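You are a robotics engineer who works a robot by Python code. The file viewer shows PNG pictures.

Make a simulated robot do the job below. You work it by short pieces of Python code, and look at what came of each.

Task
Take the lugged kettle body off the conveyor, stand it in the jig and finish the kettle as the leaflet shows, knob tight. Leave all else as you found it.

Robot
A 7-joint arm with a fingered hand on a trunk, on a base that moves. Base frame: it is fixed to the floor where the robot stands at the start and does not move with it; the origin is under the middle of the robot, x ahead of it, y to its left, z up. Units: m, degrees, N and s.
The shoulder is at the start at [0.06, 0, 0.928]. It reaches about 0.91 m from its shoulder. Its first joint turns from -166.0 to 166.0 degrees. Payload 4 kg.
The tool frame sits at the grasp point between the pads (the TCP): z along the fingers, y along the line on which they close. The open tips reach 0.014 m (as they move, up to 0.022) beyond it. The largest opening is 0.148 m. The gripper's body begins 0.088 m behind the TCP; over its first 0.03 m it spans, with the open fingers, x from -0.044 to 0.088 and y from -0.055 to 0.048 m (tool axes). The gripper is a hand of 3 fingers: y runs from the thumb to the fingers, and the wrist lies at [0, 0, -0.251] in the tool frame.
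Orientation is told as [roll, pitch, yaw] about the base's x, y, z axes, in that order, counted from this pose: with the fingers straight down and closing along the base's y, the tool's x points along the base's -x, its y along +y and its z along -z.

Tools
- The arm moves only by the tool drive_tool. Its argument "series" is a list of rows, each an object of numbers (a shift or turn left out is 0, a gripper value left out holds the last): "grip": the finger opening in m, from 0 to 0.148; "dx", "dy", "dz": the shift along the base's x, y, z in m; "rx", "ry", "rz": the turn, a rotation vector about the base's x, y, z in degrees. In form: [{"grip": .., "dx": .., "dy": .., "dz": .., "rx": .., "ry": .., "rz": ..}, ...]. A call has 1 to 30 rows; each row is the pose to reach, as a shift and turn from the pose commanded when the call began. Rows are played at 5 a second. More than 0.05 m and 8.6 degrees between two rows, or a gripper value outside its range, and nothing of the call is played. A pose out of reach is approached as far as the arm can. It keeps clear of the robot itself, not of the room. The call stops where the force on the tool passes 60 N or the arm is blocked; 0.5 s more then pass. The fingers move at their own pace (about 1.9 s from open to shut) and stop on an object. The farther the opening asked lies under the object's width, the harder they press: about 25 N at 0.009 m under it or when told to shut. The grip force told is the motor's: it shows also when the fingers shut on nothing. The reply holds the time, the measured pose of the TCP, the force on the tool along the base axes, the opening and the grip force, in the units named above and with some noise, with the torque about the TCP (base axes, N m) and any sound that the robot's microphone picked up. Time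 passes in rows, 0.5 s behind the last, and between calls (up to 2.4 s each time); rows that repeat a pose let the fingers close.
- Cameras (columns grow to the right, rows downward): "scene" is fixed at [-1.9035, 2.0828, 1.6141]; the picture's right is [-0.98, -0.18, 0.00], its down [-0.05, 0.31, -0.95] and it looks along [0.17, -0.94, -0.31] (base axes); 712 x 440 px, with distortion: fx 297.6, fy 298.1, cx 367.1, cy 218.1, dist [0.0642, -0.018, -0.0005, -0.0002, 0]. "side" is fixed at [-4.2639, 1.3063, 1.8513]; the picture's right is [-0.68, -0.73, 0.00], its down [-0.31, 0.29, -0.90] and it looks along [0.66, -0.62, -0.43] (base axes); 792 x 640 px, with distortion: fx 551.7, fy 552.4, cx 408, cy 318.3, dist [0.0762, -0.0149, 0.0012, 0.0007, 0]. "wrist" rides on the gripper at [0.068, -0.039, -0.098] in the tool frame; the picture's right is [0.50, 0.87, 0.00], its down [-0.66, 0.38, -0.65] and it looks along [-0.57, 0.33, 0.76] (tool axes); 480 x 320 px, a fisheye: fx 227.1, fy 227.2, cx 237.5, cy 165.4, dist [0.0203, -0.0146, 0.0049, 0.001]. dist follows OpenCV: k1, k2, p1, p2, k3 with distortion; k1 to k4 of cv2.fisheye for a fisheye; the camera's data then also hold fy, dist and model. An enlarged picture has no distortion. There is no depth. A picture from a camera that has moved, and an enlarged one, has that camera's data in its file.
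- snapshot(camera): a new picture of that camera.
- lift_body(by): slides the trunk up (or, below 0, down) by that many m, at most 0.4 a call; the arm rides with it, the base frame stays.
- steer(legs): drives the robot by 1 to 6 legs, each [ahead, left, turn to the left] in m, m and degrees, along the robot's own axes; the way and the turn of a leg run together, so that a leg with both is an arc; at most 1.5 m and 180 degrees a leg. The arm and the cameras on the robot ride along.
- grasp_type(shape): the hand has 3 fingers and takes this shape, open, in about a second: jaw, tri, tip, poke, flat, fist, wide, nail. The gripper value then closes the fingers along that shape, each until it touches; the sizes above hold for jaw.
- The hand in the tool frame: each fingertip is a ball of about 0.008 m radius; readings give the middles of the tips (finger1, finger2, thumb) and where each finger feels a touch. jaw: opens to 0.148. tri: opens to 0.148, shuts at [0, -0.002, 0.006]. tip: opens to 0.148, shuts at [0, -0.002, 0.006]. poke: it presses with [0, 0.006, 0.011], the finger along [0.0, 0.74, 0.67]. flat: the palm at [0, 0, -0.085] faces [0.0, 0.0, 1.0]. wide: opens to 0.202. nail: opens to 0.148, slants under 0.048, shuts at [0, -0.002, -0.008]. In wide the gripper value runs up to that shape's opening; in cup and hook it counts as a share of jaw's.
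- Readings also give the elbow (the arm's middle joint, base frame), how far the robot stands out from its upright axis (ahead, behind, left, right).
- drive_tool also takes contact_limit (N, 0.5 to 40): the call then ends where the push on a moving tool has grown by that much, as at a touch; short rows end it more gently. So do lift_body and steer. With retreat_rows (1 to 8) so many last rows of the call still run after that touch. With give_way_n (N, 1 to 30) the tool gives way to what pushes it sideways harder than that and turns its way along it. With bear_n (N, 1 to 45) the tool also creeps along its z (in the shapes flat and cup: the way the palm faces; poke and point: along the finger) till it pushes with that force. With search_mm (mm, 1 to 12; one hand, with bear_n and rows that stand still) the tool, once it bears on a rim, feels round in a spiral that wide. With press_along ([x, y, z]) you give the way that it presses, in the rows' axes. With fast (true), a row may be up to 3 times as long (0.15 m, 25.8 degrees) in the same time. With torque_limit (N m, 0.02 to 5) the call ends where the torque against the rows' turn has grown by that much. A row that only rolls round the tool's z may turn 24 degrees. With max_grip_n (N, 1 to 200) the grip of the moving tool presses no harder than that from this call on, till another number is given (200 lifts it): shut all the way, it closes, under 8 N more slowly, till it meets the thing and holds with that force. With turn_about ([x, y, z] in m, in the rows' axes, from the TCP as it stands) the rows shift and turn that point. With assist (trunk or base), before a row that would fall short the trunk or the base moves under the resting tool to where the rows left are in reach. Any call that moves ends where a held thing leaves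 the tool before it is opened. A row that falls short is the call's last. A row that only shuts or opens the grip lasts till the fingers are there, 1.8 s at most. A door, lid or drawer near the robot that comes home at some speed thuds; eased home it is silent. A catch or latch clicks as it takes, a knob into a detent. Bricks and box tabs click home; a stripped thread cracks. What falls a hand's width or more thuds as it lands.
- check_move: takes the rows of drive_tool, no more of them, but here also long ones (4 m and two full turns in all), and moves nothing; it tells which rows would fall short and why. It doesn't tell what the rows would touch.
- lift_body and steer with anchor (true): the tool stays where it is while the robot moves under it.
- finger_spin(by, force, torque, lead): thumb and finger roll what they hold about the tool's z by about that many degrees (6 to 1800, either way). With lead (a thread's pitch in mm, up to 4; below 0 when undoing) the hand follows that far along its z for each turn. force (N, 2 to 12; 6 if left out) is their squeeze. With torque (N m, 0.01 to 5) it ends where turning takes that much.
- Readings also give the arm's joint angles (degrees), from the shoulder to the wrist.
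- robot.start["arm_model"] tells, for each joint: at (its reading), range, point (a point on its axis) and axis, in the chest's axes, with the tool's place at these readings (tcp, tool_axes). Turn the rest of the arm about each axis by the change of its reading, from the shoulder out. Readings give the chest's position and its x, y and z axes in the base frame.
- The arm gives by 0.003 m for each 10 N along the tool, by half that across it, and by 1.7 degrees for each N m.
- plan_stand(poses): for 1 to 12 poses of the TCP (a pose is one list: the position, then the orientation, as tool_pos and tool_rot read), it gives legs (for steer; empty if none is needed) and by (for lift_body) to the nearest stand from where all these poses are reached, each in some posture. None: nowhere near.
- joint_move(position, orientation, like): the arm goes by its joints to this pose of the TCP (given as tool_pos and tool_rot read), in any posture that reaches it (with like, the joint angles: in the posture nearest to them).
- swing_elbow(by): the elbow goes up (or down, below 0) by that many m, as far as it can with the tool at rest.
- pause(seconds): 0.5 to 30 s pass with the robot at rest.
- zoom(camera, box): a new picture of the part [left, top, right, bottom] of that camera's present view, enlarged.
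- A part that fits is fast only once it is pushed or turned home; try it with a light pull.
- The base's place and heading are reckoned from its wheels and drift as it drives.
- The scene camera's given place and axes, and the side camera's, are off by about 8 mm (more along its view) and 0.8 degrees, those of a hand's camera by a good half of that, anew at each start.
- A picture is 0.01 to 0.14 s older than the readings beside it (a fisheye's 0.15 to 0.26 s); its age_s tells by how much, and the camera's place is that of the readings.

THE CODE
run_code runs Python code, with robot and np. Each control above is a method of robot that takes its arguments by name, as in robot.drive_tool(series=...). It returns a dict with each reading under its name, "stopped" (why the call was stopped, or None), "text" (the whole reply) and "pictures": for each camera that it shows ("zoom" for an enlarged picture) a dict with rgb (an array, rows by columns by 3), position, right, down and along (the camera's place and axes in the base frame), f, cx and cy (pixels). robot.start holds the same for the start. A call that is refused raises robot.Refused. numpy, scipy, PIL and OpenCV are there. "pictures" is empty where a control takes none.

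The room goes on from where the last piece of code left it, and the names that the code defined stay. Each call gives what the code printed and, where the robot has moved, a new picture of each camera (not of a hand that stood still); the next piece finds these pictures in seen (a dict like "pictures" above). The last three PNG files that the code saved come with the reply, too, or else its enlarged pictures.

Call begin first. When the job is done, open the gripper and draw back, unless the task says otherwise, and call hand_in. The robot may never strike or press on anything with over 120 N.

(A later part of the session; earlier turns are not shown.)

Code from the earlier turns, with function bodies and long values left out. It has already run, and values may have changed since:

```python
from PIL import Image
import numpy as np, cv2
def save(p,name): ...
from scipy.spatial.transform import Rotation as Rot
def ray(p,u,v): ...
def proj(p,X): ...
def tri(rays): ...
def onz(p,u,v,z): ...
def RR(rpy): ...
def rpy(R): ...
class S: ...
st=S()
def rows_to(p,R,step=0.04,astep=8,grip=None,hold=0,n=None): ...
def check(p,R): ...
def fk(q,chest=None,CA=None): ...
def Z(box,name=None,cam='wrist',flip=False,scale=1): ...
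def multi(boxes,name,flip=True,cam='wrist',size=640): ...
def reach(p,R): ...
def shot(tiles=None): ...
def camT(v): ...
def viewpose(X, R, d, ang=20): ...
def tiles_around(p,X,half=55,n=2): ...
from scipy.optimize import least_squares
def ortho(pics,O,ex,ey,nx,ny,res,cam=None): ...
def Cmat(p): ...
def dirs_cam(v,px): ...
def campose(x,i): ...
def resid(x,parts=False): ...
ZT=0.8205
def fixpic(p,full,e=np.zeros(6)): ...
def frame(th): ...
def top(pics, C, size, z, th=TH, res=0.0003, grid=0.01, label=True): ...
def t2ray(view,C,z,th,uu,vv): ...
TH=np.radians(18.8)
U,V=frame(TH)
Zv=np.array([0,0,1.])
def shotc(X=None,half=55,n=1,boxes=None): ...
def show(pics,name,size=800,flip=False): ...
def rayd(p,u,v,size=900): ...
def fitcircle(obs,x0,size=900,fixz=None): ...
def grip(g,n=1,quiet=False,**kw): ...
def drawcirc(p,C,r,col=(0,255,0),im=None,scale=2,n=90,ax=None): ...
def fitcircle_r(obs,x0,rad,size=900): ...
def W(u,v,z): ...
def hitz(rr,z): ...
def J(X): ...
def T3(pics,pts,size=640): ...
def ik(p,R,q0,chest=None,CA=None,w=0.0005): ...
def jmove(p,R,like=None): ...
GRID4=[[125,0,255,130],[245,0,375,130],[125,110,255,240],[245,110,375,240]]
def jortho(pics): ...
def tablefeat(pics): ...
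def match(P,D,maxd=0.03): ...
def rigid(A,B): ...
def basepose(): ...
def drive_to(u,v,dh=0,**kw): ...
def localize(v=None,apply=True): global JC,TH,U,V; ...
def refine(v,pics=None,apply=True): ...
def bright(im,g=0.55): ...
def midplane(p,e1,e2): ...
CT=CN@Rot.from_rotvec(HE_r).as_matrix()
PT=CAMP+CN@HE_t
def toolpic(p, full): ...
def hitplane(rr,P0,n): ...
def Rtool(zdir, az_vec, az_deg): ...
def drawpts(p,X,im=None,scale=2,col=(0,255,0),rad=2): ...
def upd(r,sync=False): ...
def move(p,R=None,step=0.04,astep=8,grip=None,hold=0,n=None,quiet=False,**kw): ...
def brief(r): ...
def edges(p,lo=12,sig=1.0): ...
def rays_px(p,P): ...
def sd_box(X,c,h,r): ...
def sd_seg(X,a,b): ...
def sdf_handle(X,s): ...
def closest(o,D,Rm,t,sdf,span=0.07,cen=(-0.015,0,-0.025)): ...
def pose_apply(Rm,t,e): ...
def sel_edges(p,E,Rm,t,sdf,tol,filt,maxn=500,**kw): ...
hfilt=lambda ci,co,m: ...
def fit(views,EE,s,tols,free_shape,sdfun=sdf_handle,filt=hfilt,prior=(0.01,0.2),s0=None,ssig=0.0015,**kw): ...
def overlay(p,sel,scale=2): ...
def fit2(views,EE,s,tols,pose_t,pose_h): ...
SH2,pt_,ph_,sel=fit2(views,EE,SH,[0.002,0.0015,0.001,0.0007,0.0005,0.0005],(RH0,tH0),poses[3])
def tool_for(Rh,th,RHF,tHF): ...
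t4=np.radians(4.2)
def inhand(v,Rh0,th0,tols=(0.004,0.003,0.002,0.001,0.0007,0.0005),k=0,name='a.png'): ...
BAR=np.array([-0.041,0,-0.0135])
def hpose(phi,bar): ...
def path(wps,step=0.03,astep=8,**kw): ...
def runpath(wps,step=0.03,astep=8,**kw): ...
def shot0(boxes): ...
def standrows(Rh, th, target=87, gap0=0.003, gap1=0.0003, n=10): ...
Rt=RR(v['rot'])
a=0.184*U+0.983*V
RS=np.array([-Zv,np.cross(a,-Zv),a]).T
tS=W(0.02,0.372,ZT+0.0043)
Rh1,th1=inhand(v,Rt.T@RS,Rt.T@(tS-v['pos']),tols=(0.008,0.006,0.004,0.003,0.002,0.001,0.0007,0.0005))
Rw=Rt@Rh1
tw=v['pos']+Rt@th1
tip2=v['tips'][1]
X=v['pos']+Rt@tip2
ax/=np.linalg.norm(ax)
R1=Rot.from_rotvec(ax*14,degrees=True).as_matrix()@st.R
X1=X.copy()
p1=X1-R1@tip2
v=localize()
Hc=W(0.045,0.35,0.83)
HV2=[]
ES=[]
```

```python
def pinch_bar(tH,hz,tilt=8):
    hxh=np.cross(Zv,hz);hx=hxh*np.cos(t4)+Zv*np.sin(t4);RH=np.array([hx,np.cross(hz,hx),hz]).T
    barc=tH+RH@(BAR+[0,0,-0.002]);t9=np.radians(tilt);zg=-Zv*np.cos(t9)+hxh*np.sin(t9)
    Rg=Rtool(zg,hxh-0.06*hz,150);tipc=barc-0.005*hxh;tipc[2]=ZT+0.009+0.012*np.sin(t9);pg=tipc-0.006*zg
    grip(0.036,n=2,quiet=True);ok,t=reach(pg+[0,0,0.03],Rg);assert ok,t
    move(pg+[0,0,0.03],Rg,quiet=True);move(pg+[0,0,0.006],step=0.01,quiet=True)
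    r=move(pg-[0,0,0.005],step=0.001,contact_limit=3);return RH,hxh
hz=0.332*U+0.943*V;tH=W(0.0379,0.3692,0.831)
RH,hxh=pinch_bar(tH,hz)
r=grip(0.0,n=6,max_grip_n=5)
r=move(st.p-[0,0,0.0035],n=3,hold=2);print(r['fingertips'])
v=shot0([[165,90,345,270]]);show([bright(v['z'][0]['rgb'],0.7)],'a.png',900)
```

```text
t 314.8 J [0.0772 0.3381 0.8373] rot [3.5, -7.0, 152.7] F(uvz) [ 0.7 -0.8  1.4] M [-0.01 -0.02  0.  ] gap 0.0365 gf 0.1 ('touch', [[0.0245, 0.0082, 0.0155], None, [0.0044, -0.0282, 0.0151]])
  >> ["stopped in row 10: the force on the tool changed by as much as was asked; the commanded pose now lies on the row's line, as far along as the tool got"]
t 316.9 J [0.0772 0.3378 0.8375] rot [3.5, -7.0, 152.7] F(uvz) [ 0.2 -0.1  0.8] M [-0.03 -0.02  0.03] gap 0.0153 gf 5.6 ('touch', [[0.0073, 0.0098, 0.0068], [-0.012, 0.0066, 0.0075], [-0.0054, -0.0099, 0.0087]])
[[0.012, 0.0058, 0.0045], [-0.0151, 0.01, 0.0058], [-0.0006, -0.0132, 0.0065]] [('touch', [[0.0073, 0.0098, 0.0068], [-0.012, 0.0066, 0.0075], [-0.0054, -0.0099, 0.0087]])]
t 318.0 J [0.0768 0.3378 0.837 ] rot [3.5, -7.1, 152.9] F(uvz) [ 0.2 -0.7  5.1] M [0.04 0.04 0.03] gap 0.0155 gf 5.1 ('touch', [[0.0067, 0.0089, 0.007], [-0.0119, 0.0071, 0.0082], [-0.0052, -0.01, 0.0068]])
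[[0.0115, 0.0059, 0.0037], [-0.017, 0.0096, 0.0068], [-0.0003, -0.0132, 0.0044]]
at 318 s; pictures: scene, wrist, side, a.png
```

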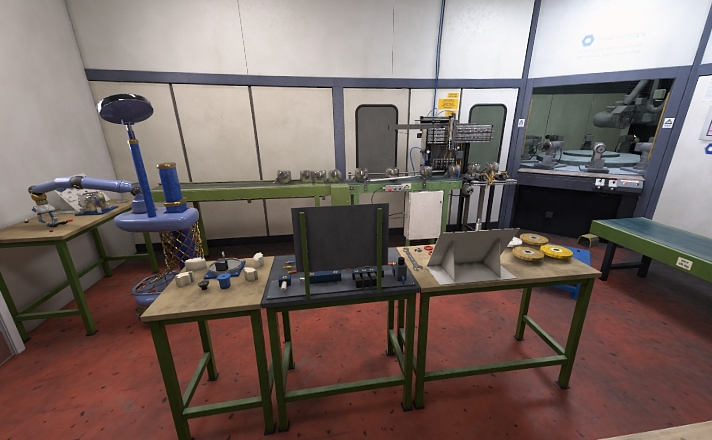

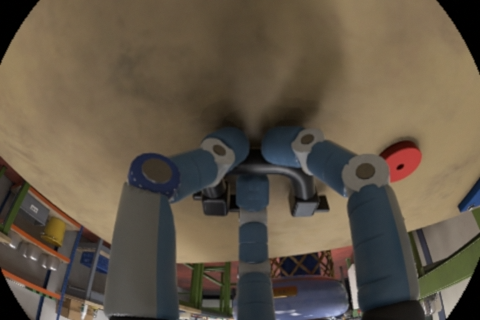

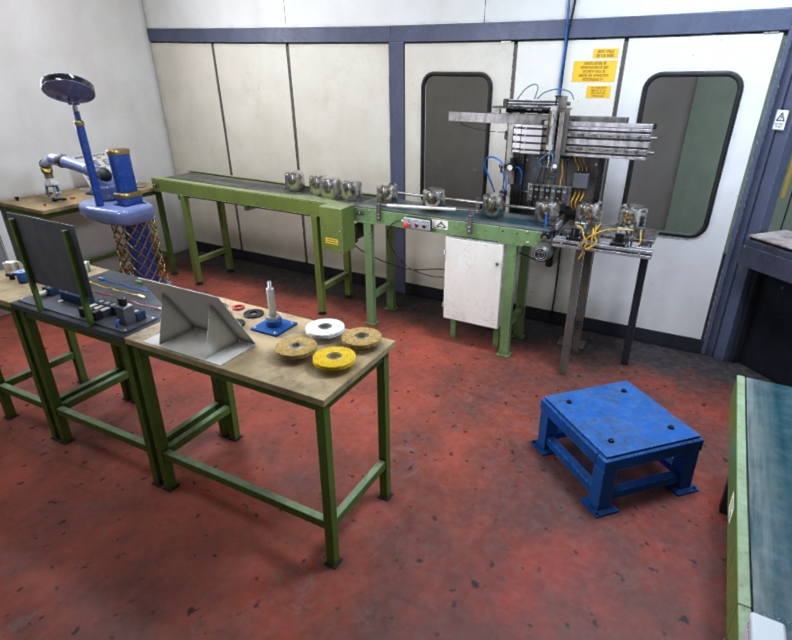

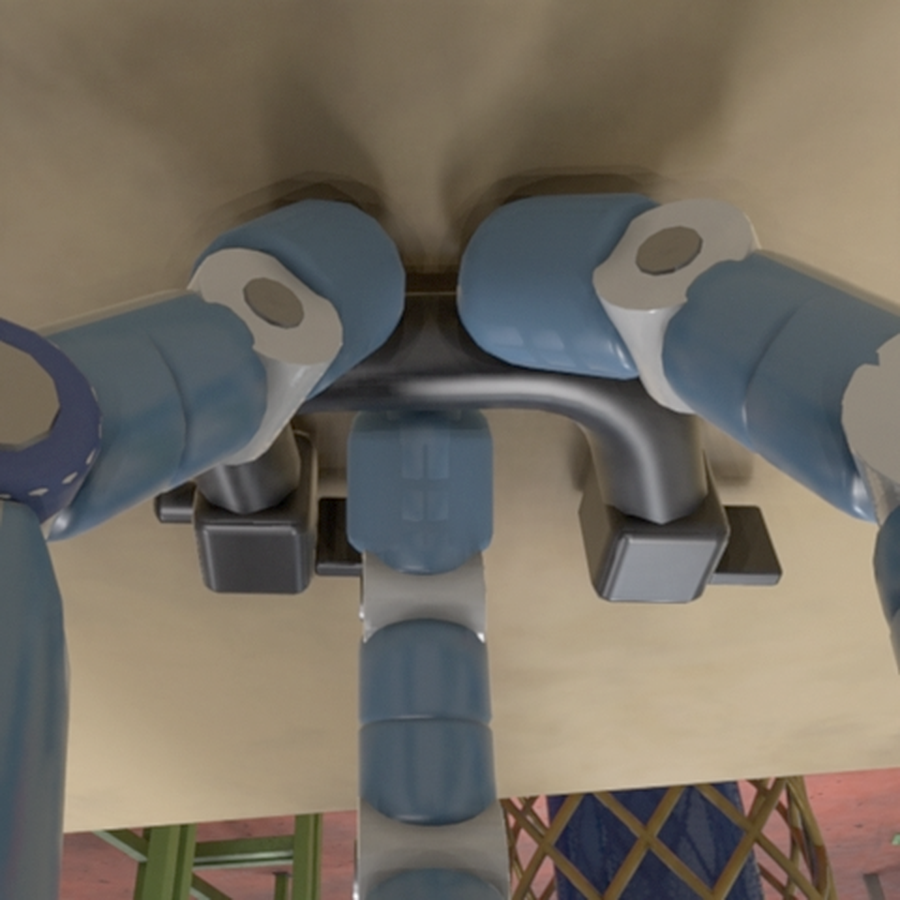

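```python
def tool_from_cam(cf):
    R=Cmat(cf)@CT.T;return cf['position']-R@PT,R
def fit_con(p,Rm,t,basis,tols=(0.004,0.003,0.002,0.001,0.0007),sdf=None,filt=None,name='a.png',**kw):
    # basis: rows of 6 (world shift, world rotvec about t)
    sdf=sdf or (lambda X:sdf_handle(X,SH2));filt=filt or hfilt;E=edges(p);basis=np.array(basis,float)
    for tol in tols:
        sel=sel_edges(p,E,Rm,t,sdf,tol,filt,**kw);P,D,tt,d=sel
        def ap(x): e=x@basis;return Rot.from_rotvec(e[3:]).as_matrix()@Rm,t+e[:3]
        def f(x):
            R2,t2=ap(x);r_=sdf((p['position']+D*tt[:,None]-t2)@R2)/(tol/3);return np.r_[np.sign(r_)*np.sqrt(np.log1p(r_**2)),x*5]
        Rm,t=ap(least_squares(f,np.zeros(len(basis)),x_scale=0.001,max_nfev=10).x)
    if name: Image.fromarray(overlay(p,sel)).save(name)
    print('n',len(d),'mad',round(float(np.median(np.abs(d)))*1000,3));return Rm,t
PLANAR=[[1,0,0,0,0,0],[0,1,0,0,0,0],[0,0,0,0,0,1]]
Rm,t=fit_con(v['cz'][0],RH,tH+0.002*hxh,PLANAR);print((t-tH)@RH,np.degrees(Rot.from_matrix(RH.T@Rm).as_rotvec()))
pc,Rc=tool_from_cam(v['cf']);Rh=Rc.T@Rm;th=Rc.T@(t-pc);b=th+Rh@BAR;print('bar in tool',b,'r',b@[-0.866,0.5,0],J(pc))
wps=standrows(Rh,th,87,gap0=0.003,gap1=0.0)
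pe,Re=wps[-1];e=np.arcsin(-Re[2,2]);print('knuckle clearance',pe[2]-0.0587*np.cos(e)+0.041*np.sin(e)-ZT,'rows',len(path(wps,0.05,8.55)))
```

```text
n 473 mad 0.202
[ 0.0015 -0.0001 -0.0034] [ 0.0646  0.8791 -0.    ]
bar in tool [-0.0048  0.0024  0.0081] r 0.005331306738148717 [0.0759 0.3386 0.8353]
final elevation 6.82402702805513 hx [-0.0496  0.0168 -0.9983] [0.0181 0.3588 0.8724] knuckle -0.0008457178358048933
knuckle clearance -0.0015280247735162122 rows 20
at 318 s; pictures: a.png
```

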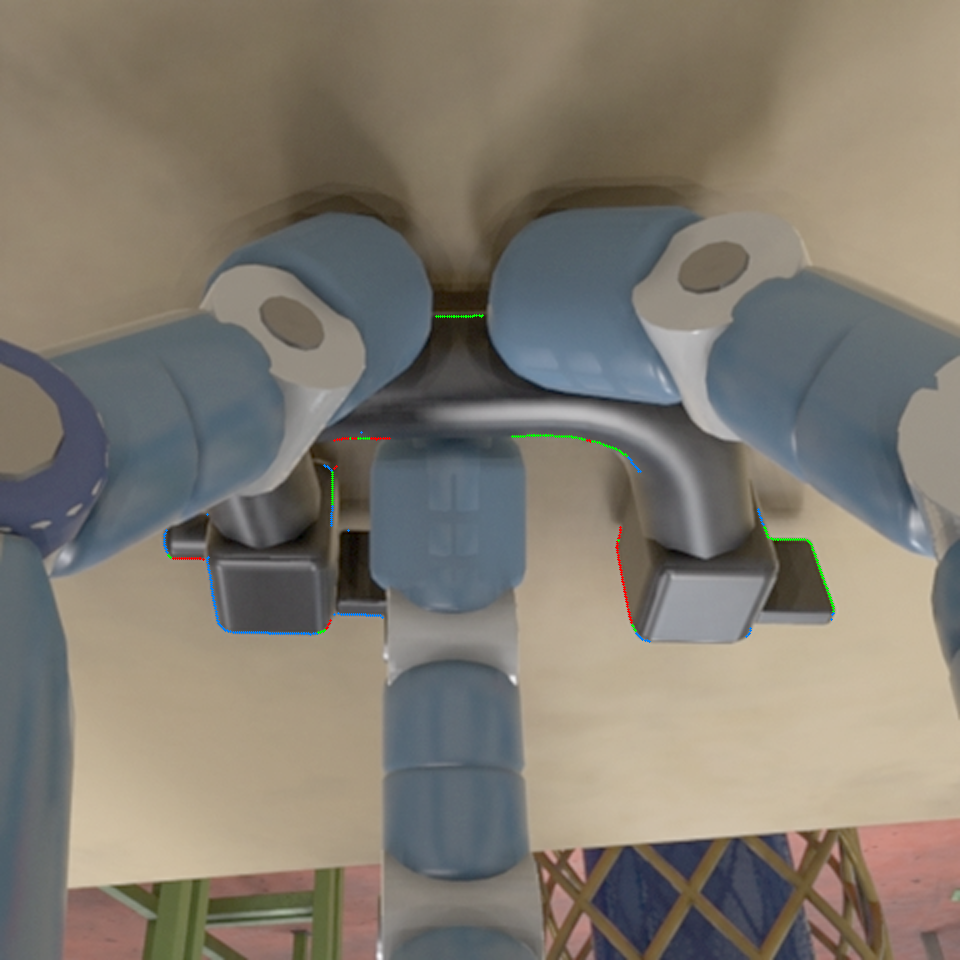

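```python
wps=standrows(Rh,th,86.5,gap0=0.003,gap1=0.0,n=11)
rows=path(wps,0.05,8.55);print(len(rows))
l=dict(rows[-1]);z0=l['dz']
rows+=[dict(l),dict(l,grip=0.03),dict(l,grip=0.03,dz=z0+0.002),dict(l,grip=0.046,dz=z0+0.002),dict(l,grip=0.046,dz=z0+0.0055),dict(l,grip=0.07,dz=z0+0.0055),dict(l,grip=0.07,dz=z0+0.0095)]
r=robot.drive_tool(series=rows);st.last=r;st.p=wps[-1][0]+[0,0,0.0095];st.R=wps[-1][1]
if r['stopped']: upd(r,True)
brief(r)
v=shot([[165,90,345,270]]);brief(st.last)
show([bright(v['z'][0]['rgb'],0.7),Z([50,200,90,230],cam='scene')],'b.png',800)
```

```text
final elevation 7.324025907042817 hx [-0.0578  0.0196 -0.9978] [0.0185 0.3586 0.8725] knuckle -0.0003301937264839072
11
t 323.5 J [0.0198 0.3577 0.8877] rot [-74.3, 61.7, 104.6] F(uvz) [ 5.3 -0.6 16.3] M [ 0.15  0.47 -0.04] gap 0.073 gf 0.0 ('touch', [None, [-0.064, 0.0367, -0.0449], None])
t 324.1 J [0.0195 0.3577 0.8873] rot [-74.0, 61.8, 104.8] F(uvz) [ 4.3 -1.4 14.9] M [0.09 0.49 0.03] gap 0.0731 gf 0.0 ('touch', [None, [-0.0644, 0.0364, -0.0446], None])
at 324 s; pictures: scene, wrist, side, b.png
```

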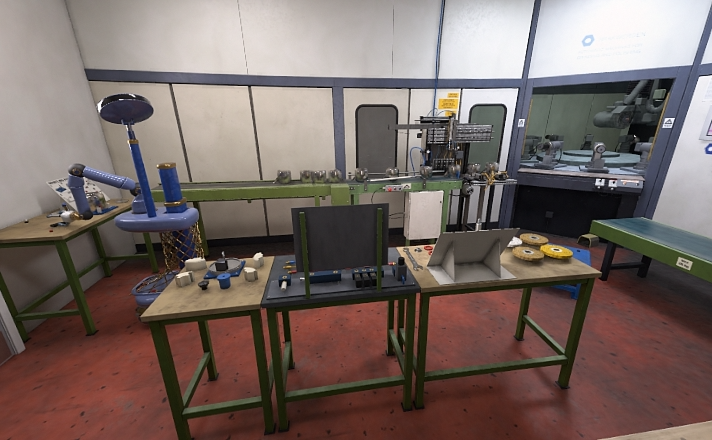

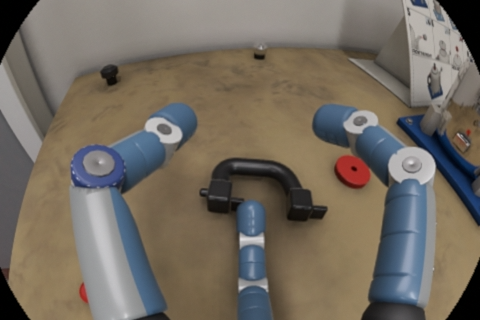

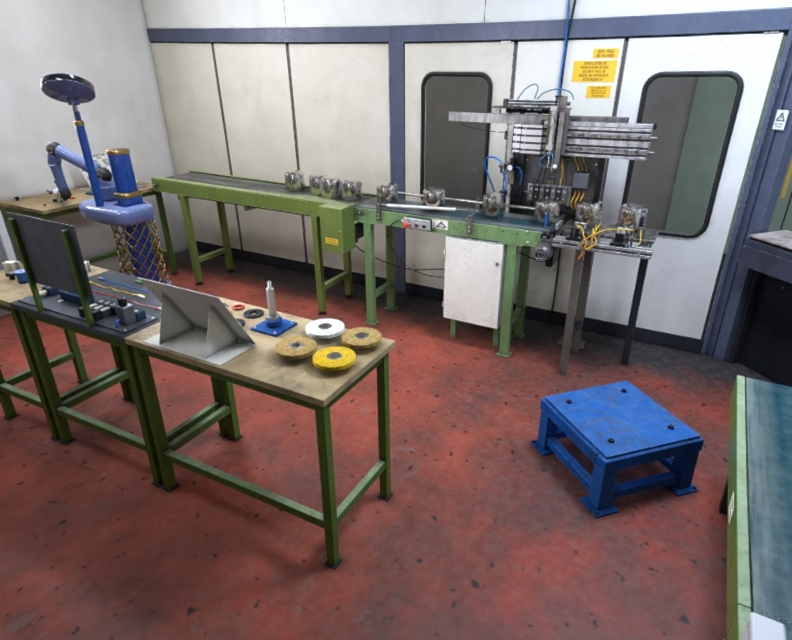

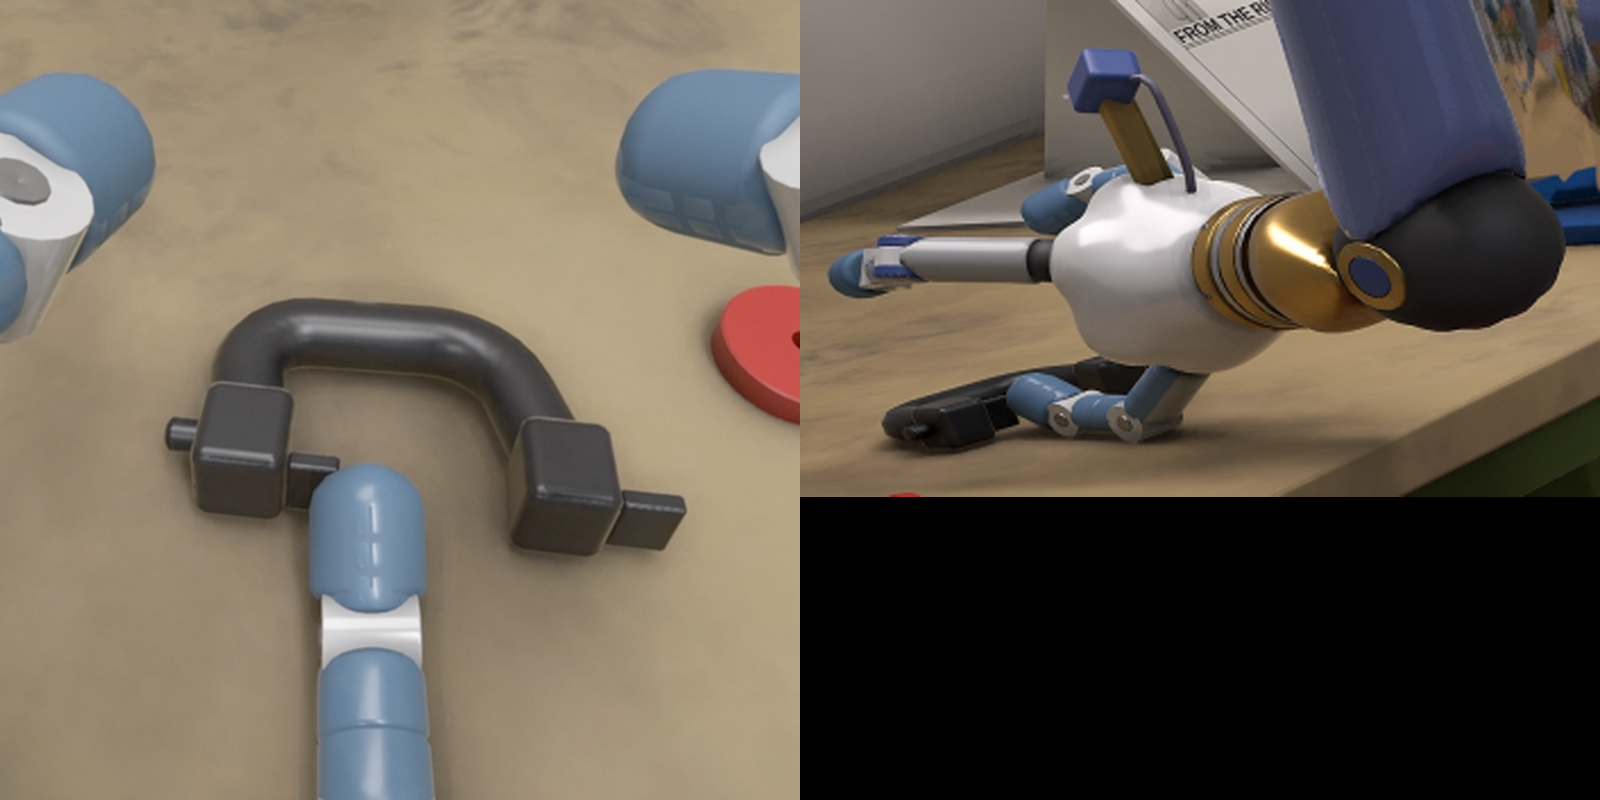

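```python
r=move(st.p+[0,0,0.06]-0.01*U,step=0.02,quiet=True)
r=grip(0.148,n=1,quiet=True)
def survey_flat(Hc,views):
    out=[]
    for rp,p in views:
        ok,t=reach(p,RR(rp))
        if not ok: print(t);continue
        r=move(p,RR(rp),quiet=True);vv=shotc(Hc,62);vv['z']+= [Z(b) for b in GRID4];vv['cz']=[fixpic(q,vv['full']) for q in vv['z']];refine(vv);out.append(vv)
    Image.fromarray(np.hstack([bright(top(vv['cz'][:1],Hc,0.14,0.838,th=TH,res=0.0002),0.7) for vv in out])).save('b.png');return out
r=move(W(0.0,0.36,0.98),RR([0,0,-191]),quiet=True)
HV2=survey_flat(W(0.045,0.35,0.83),[((0,0,-191),W(0.05,0.35,0.94))])
```

```text
refine 137 [-0.13  0.34  0.15] [-0.09 -0.   -0.07]
at 331 s; pictures: scene, wrist, side, b.png
```

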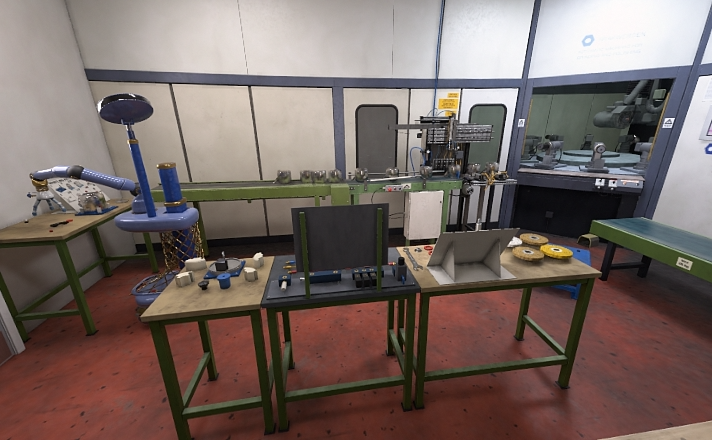

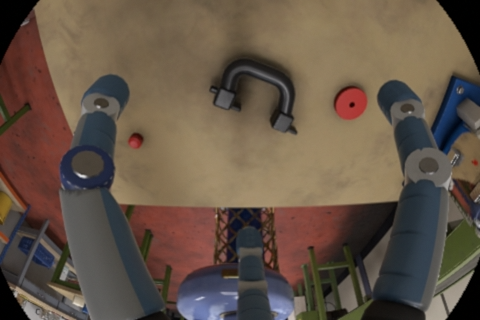

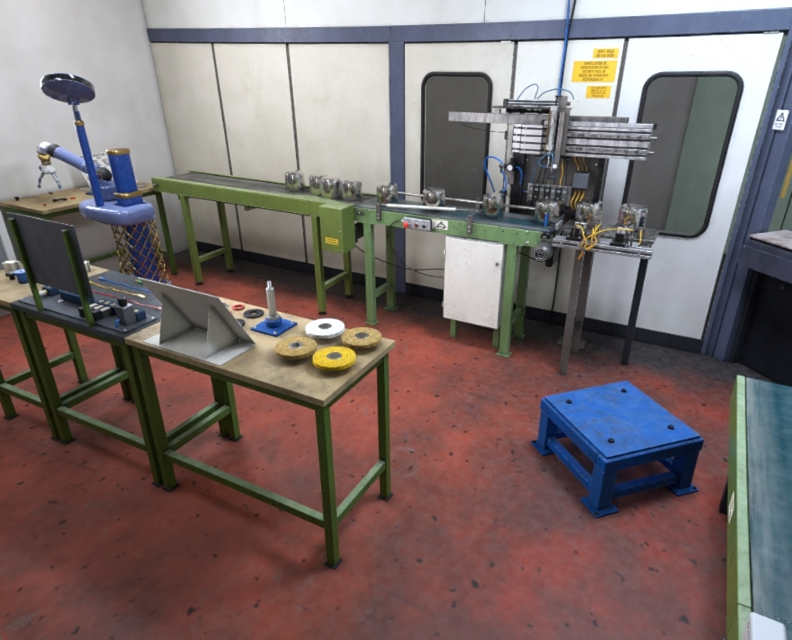

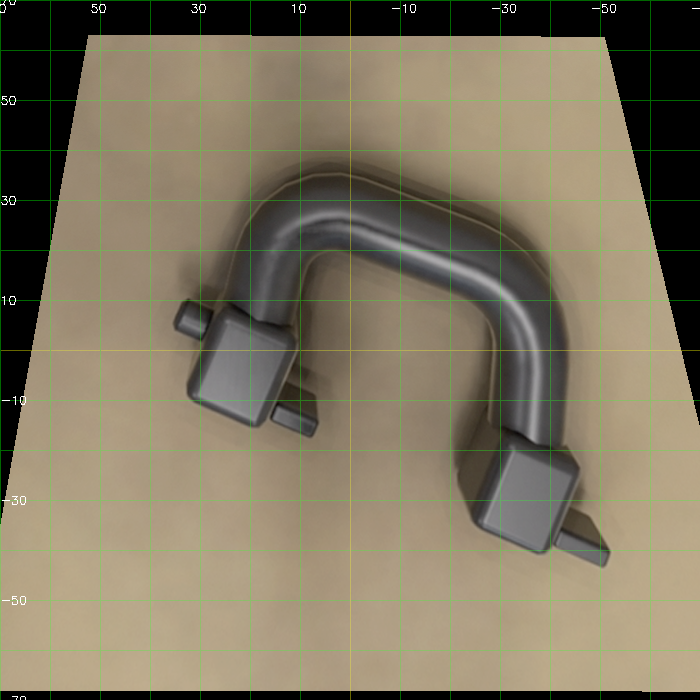

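```python
hz=0.406*U+0.914*V;tH=W(0.0332,0.3664,0.831)
RH,hxh=pinch_bar(tH,hz,tilt=11)
r=grip(0.0,n=6,max_grip_n=5)
r=move(st.p-[0,0,0.004],n=3,hold=2);print(r['fingertips'])
v=shot0([[165,90,345,270]])
Rm,t=fit_con(v['cz'][0],RH,tH+0.002*hxh,PLANAR,tols=(0.005,0.004,0.003,0.002,0.001,0.0007));print((t-tH)@RH,np.degrees(Rot.from_matrix(RH.T@Rm).as_rotvec()))
pc,Rc=tool_from_cam(v['cf']);Rh=Rc.T@Rm;th=Rc.T@(t-pc);b=th+Rh@BAR;print('bar in tool',b,'r',b@[-0.866,0.5,0],J(pc))
wps=standrows(Rh,th,85,gap0=0.003,gap1=-0.0015,n=11)
pe,Re=wps[-1];e=np.arcsin(-Re[2,2]);print('knuckle clearance',pe[2]-0.0587*np.cos(e)+0.041*np.sin(e)-ZT,'rows',len(path(wps,0.05,8.55)))
assert 0.003<b@[-0.866,0.5,0]<0.01 and 10<np.degrees(e)<14
r=runpath(wps,0.05,8.55);print(r['fingertips'])
va=shot0([[165,90,345,270]]);sa=Z([50,200,90,230],cam='scene')
if not r['stopped']:
    r=grip(0.031,n=1)
vb=shot0([[165,90,345,270]]);sb=Z([50,200,90,230],cam='scene')
show([bright(x['z'][0]['rgb'],0.7) for x in (va,vb)],'b.png',800);show([sa,sb],'c.png',800)
```

```text
t 338.3 J [0.0691 0.3328 0.8385] rot [4.8, -9.8, 148.1] F(uvz) [ 0.1 -0.1  1.3] M [-0.02  0.01  0.  ] gap 0.0351 gf 0.0 ('touch', [[0.0239, 0.0076, 0.0149], None, [0.0046, -0.0274, 0.0151]])
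  >> ["stopped in row 9: the force on the tool changed by as much as was asked; the commanded pose now lies on the row's line, as far along as the tool got"]
t 340.0 J [0.0705 0.333  0.8381] rot [4.9, -9.8, 147.9] F(uvz) [0.1 0.  0.6] M [-0.   -0.01  0.02] gap 0.0106 gf 4.6 ('touch', [[0.0032, 0.0071, 0.0094], [-0.0143, 0.0068, 0.0098], None])
[[0.0079, 0.0035, 0.0077], [-0.019, 0.0099, 0.0069], [-0.0001, -0.0126, 0.0062]] [('touch', [[0.0032, 0.0071, 0.0094], [-0.0143, 0.0068, 0.0098], None])]
t 341.2 J [0.0694 0.3329 0.8374] rot [4.8, -9.9, 148.1] F(uvz) [ 0.  -0.3  6.4] M [0.04 0.08 0.  ] gap 0.0106 gf 4.9 ('touch', [[0.0018, 0.0022, 0.0067], [-0.014, 0.0066, 0.0081], [-0.0008, -0.0059, 0.0066]])
[[0.0069, 0.0019, 0.0051], [-0.0184, 0.0104, 0.0061], [-0.0005, -0.0087, 0.0047]]
n 333 mad 0.111
[ 0.007  -0.0005 -0.0003] [ 0.1799  2.4507 -0.    ]
bar in tool [-0.0103  0.0016  0.0121] r 0.009762722227577274 [0.0695 0.3336 0.8379]
final elevation 11.776188219053994 hx [-0.081   0.0322 -0.9961] [0.0063 0.3581 0.8769] knuckle 0.007762608953970962
knuckle clearance 0.007258986821381708 rows 11
t 343.1 J [0.0433 0.3437 0.8765] rot [-21.2, 31.3, 143.1] F(uvz) [0.2 0.  0.3] M [-0.01  0.    0.02] gap 0.0 gf 0.1
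  >> ['stopped in row 7: the held thing left the tool; the commanded pose is now the measured one']
[[0.0065, 0.0039, 0.0071], [-0.0109, 0.0064, 0.006], [0.0002, -0.0077, 0.007]]
at 343 s; pictures: scene, wrist, side, a.png, b.png, c.png
```

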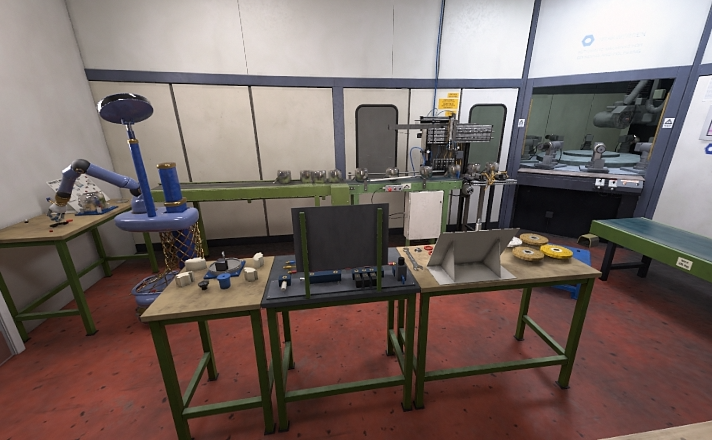

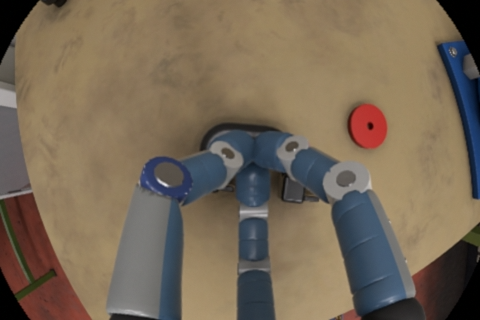

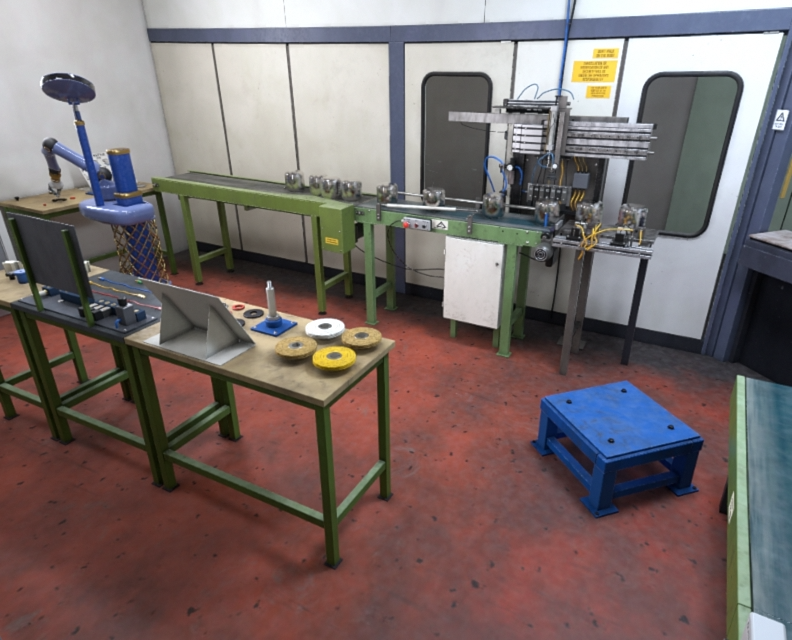

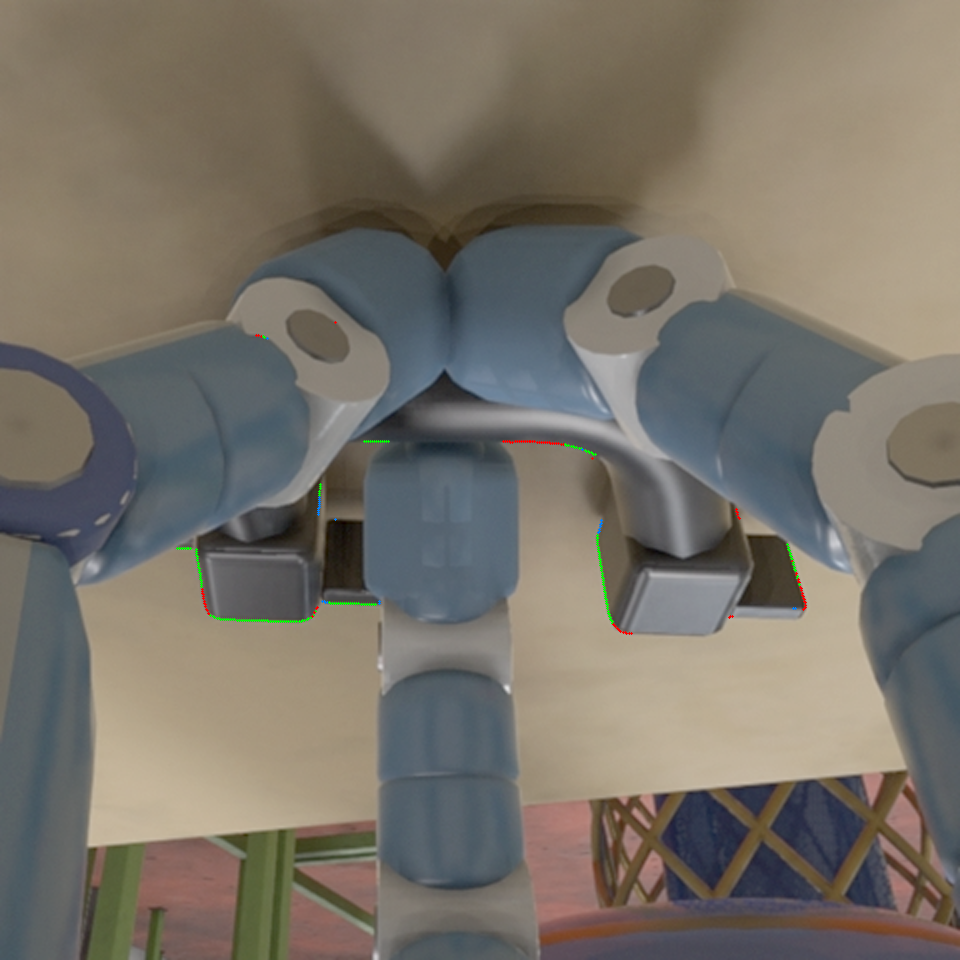

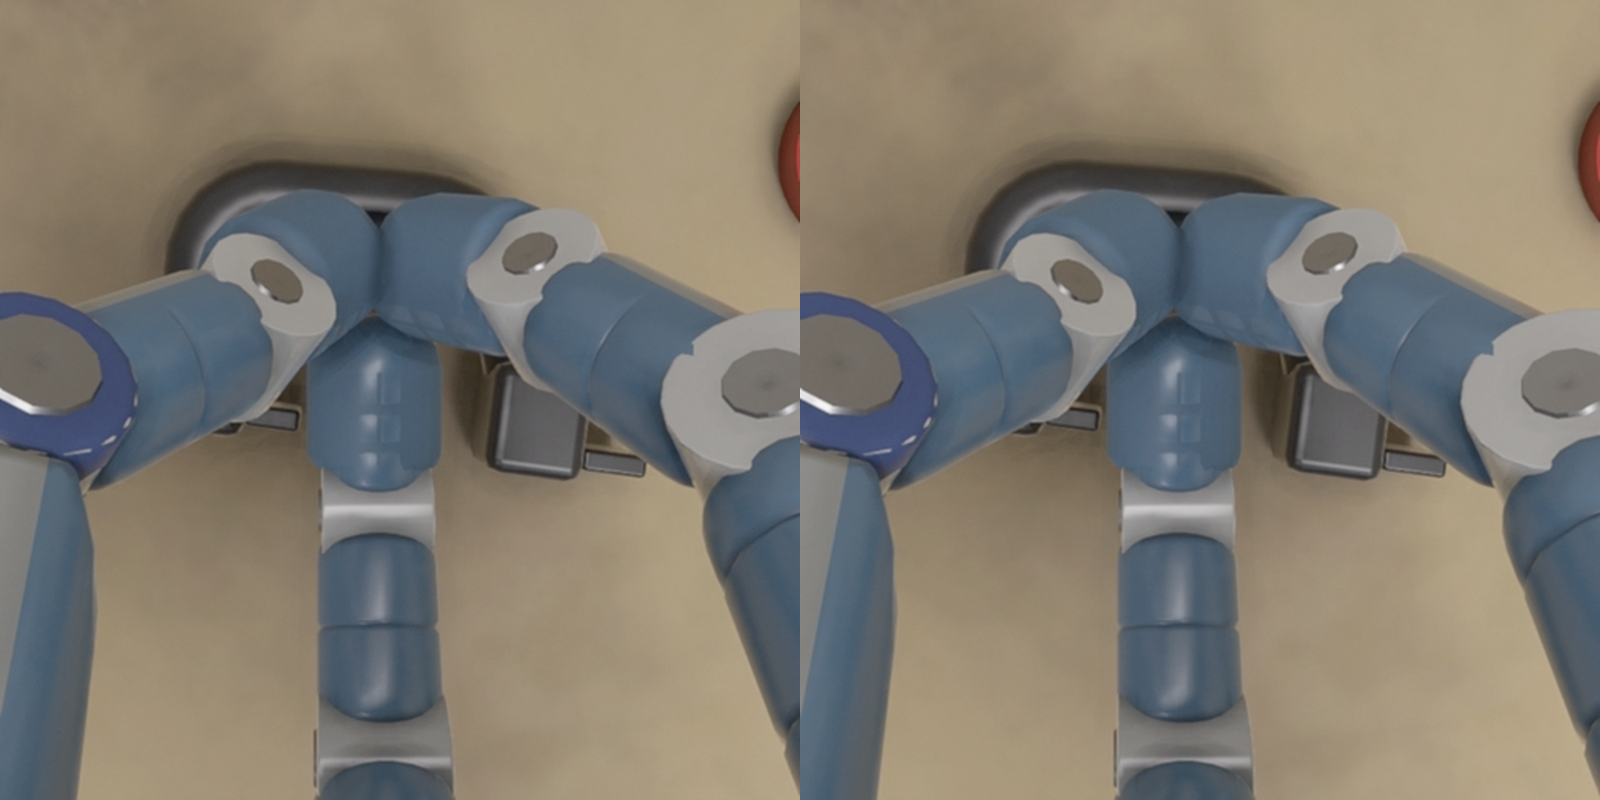

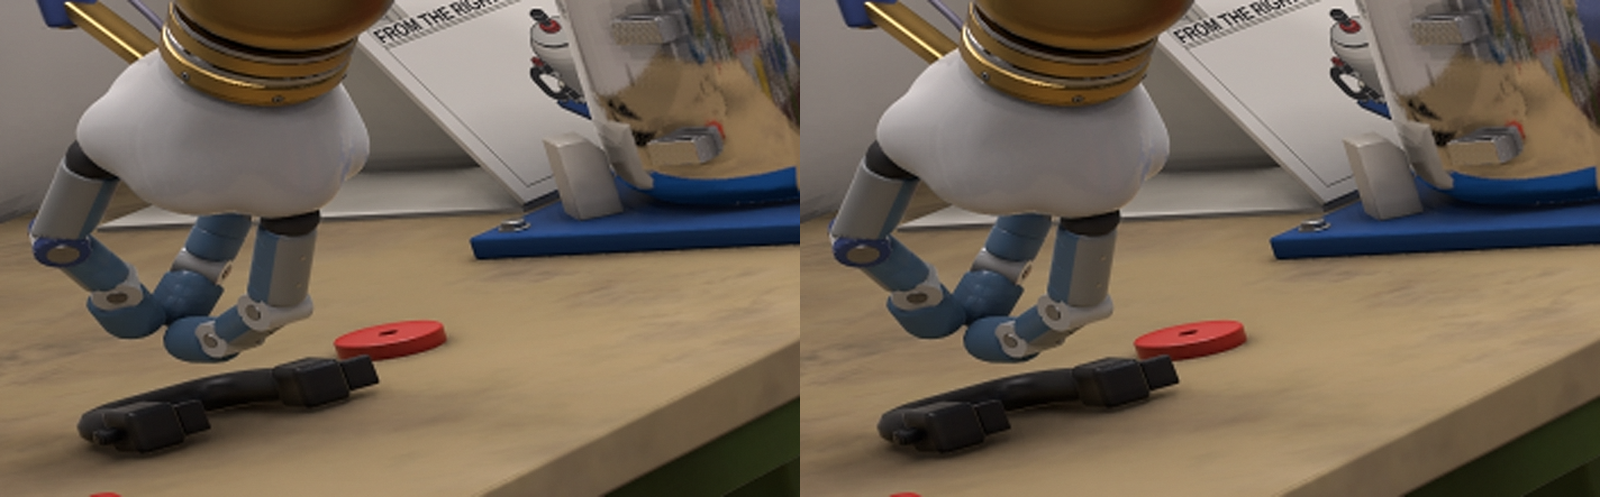

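```python
r=move(st.p+[0,0,0.06],step=0.02,quiet=True)
r=move(W(0.04,0.35,0.96),RR([0,0,-191]),quiet=True)
r=upd(robot.grasp_type(shape='nail'))
HV2=survey_flat(W(0.045,0.35,0.83),[((0,0,-191),W(0.05,0.35,0.94))])
r=grip(0.03,n=2)
show([Z([35,170,85,215],cam='scene'),Z([25,145,75,190],cam='side')],'c.png',800)
```

```text
refine 117 [-0.16  0.49 -0.42] [-0.03 -0.02 -0.08]
t 351.1 J [0.0509 0.349  0.9384] rot [0.2, -0.2, 168.6] F(uvz) [0.2 0.1 0. ] M [-0.03  0.02  0.01] gap 0.0308 gf 0.0
[[0.0199, 0.0114, -0.0084], [-0.0207, 0.0117, -0.0074], [-0.0003, -0.023, -0.0082]] []
at 351 s; pictures: scene, wrist, side, b.png, c.png
```

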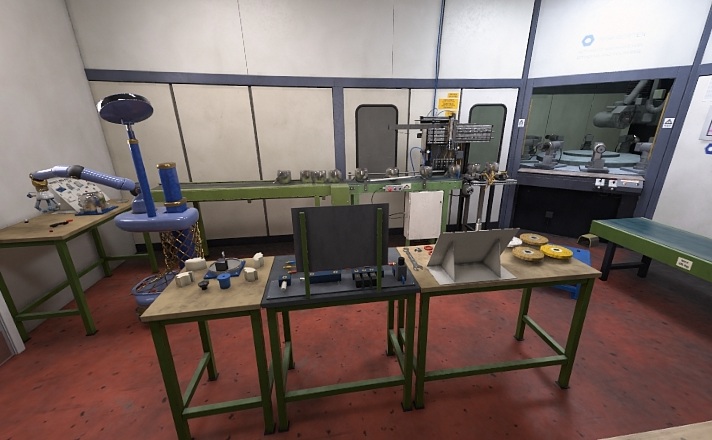

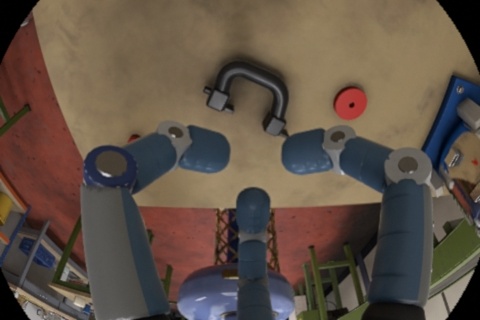

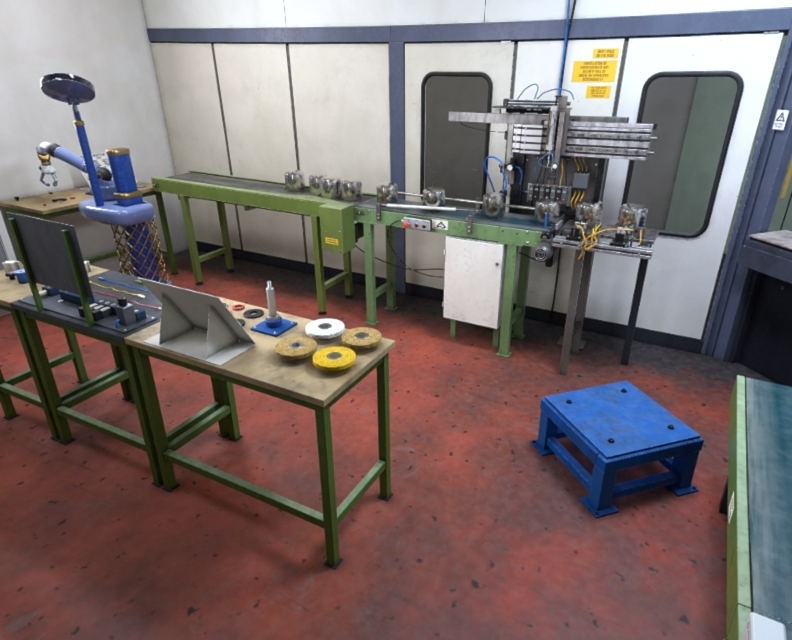

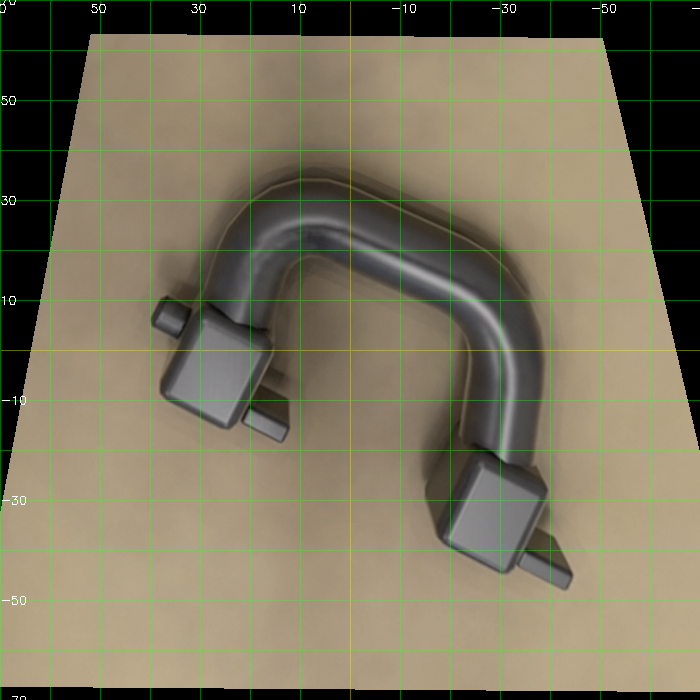

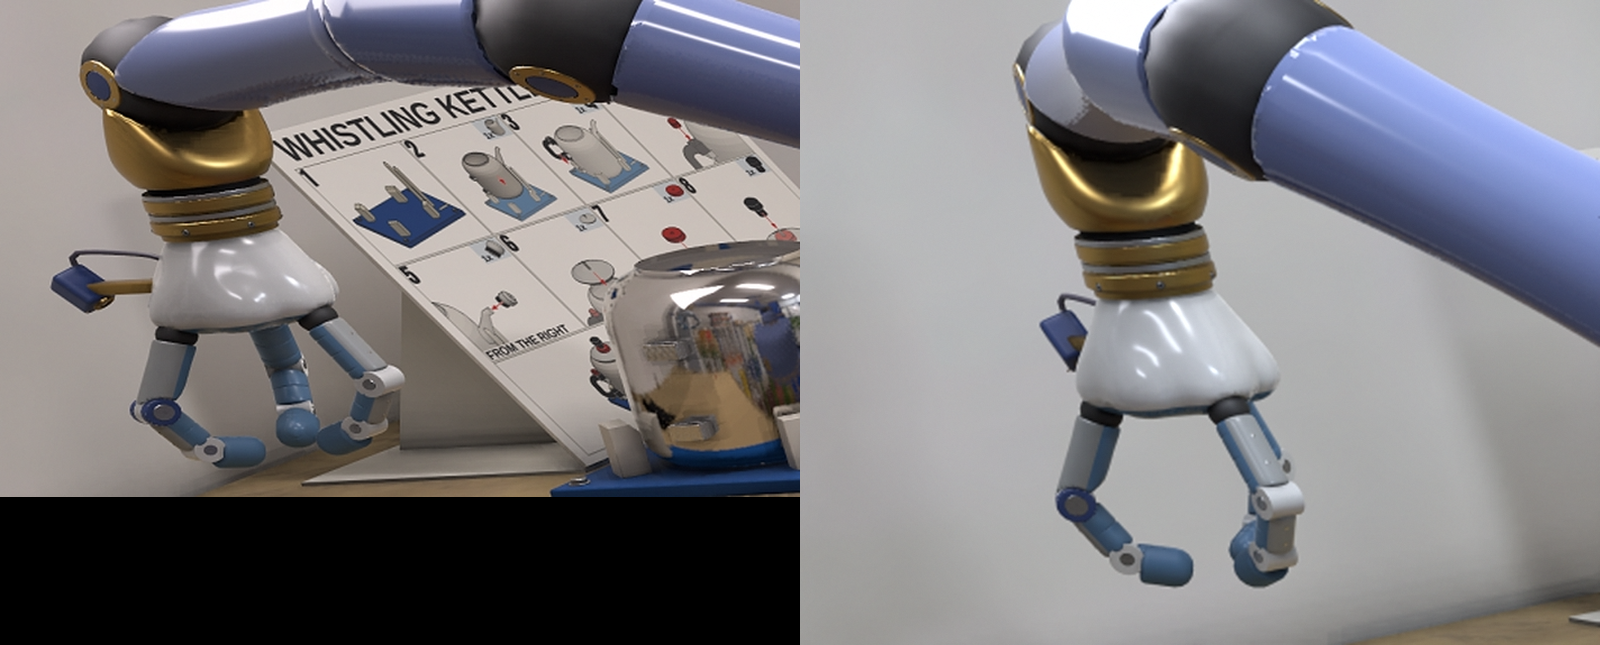

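```python
hz=0.458*U+0.889*V;tH=W(0.0327,0.3722,0.831)
hxh=np.cross(Zv,hz);hx=hxh*np.cos(t4)+Zv*np.sin(t4);RH=np.array([hx,np.cross(hz,hx),hz]).T
BARN=np.array([-0.0418,0,-0.0215]);barc=tH+RH@BARN
Rg=Rtool(-Zv,hxh-0.03*hz,150);pg=barc-0.005*hxh;pg[2]=ZT+0.002
r=grip(0.038,n=2,quiet=True)
r=move(pg+[0,0,0.03],Rg,quiet=True)
r=move(pg+[0,0,0.003],step=0.005,contact_limit=3)
if not r['stopped']: r=move(pg-[0,0,0.008],step=0.001,contact_limit=3)
print(r['fingertips'])
va=shot0([[165,90,345,270]])
r=upd(robot.drive_tool(series=[{'grip':0.0}]*6,max_grip_n=5,bear_n=3),True);brief(r);print(r['fingertips'])
vb=shot0([[165,90,345,270]])
show([bright(x['z'][0]['rgb'],0.7) for x in (va,vb)],'b.png',800);show([Z([45,195,85,225],cam='scene')],'c.png',800)
```

```text
t 354.9 J [0.0654 0.333  0.8244] rot [0.4, -0.3, 143.3] F(uvz) [0.2 0.2 0.2] M [ 0.02  0.02 -0.01] gap 0.0361 gf 0.0
t 357.3 J [0.0634 0.333  0.8198] rot [0.3, -0.2, 143.3] F(uvz) [-0.  -0.1  1.9] M [-0.02  0.01  0.  ] gap 0.0381 gf 0.0 ('touch', [[0.0205, 0.0082, 0.0004], None, [0.0001, -0.027, 0.0001]])
  >> ["stopped in row 9: the force on the tool changed by as much as was asked; the commanded pose now lies on the row's line, as far along as the tool got"]
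[[0.0234, 0.0126, -0.0078], [-0.0246, 0.0129, -0.0081], [0.0002, -0.0275, -0.0079]]
t 359.2 J [0.0635 0.3328 0.8179] rot [0.5, -0.4, 143.2] F(uvz) [-0.6  0.   2.4] M [ 0.    0.01 -0.02] gap 0.0227 gf 5.0 ('touch', [[0.011, 0.0089, -0.0072], [-0.0123, 0.0059, -0.0071], [-0.006, -0.015, -0.009]])
[[0.0151, 0.0075, -0.0085], [-0.0164, 0.0088, -0.0089], [-0.0005, -0.0192, -0.009]]
at 359 s; pictures: scene, wrist, side, b.png, c.png
```

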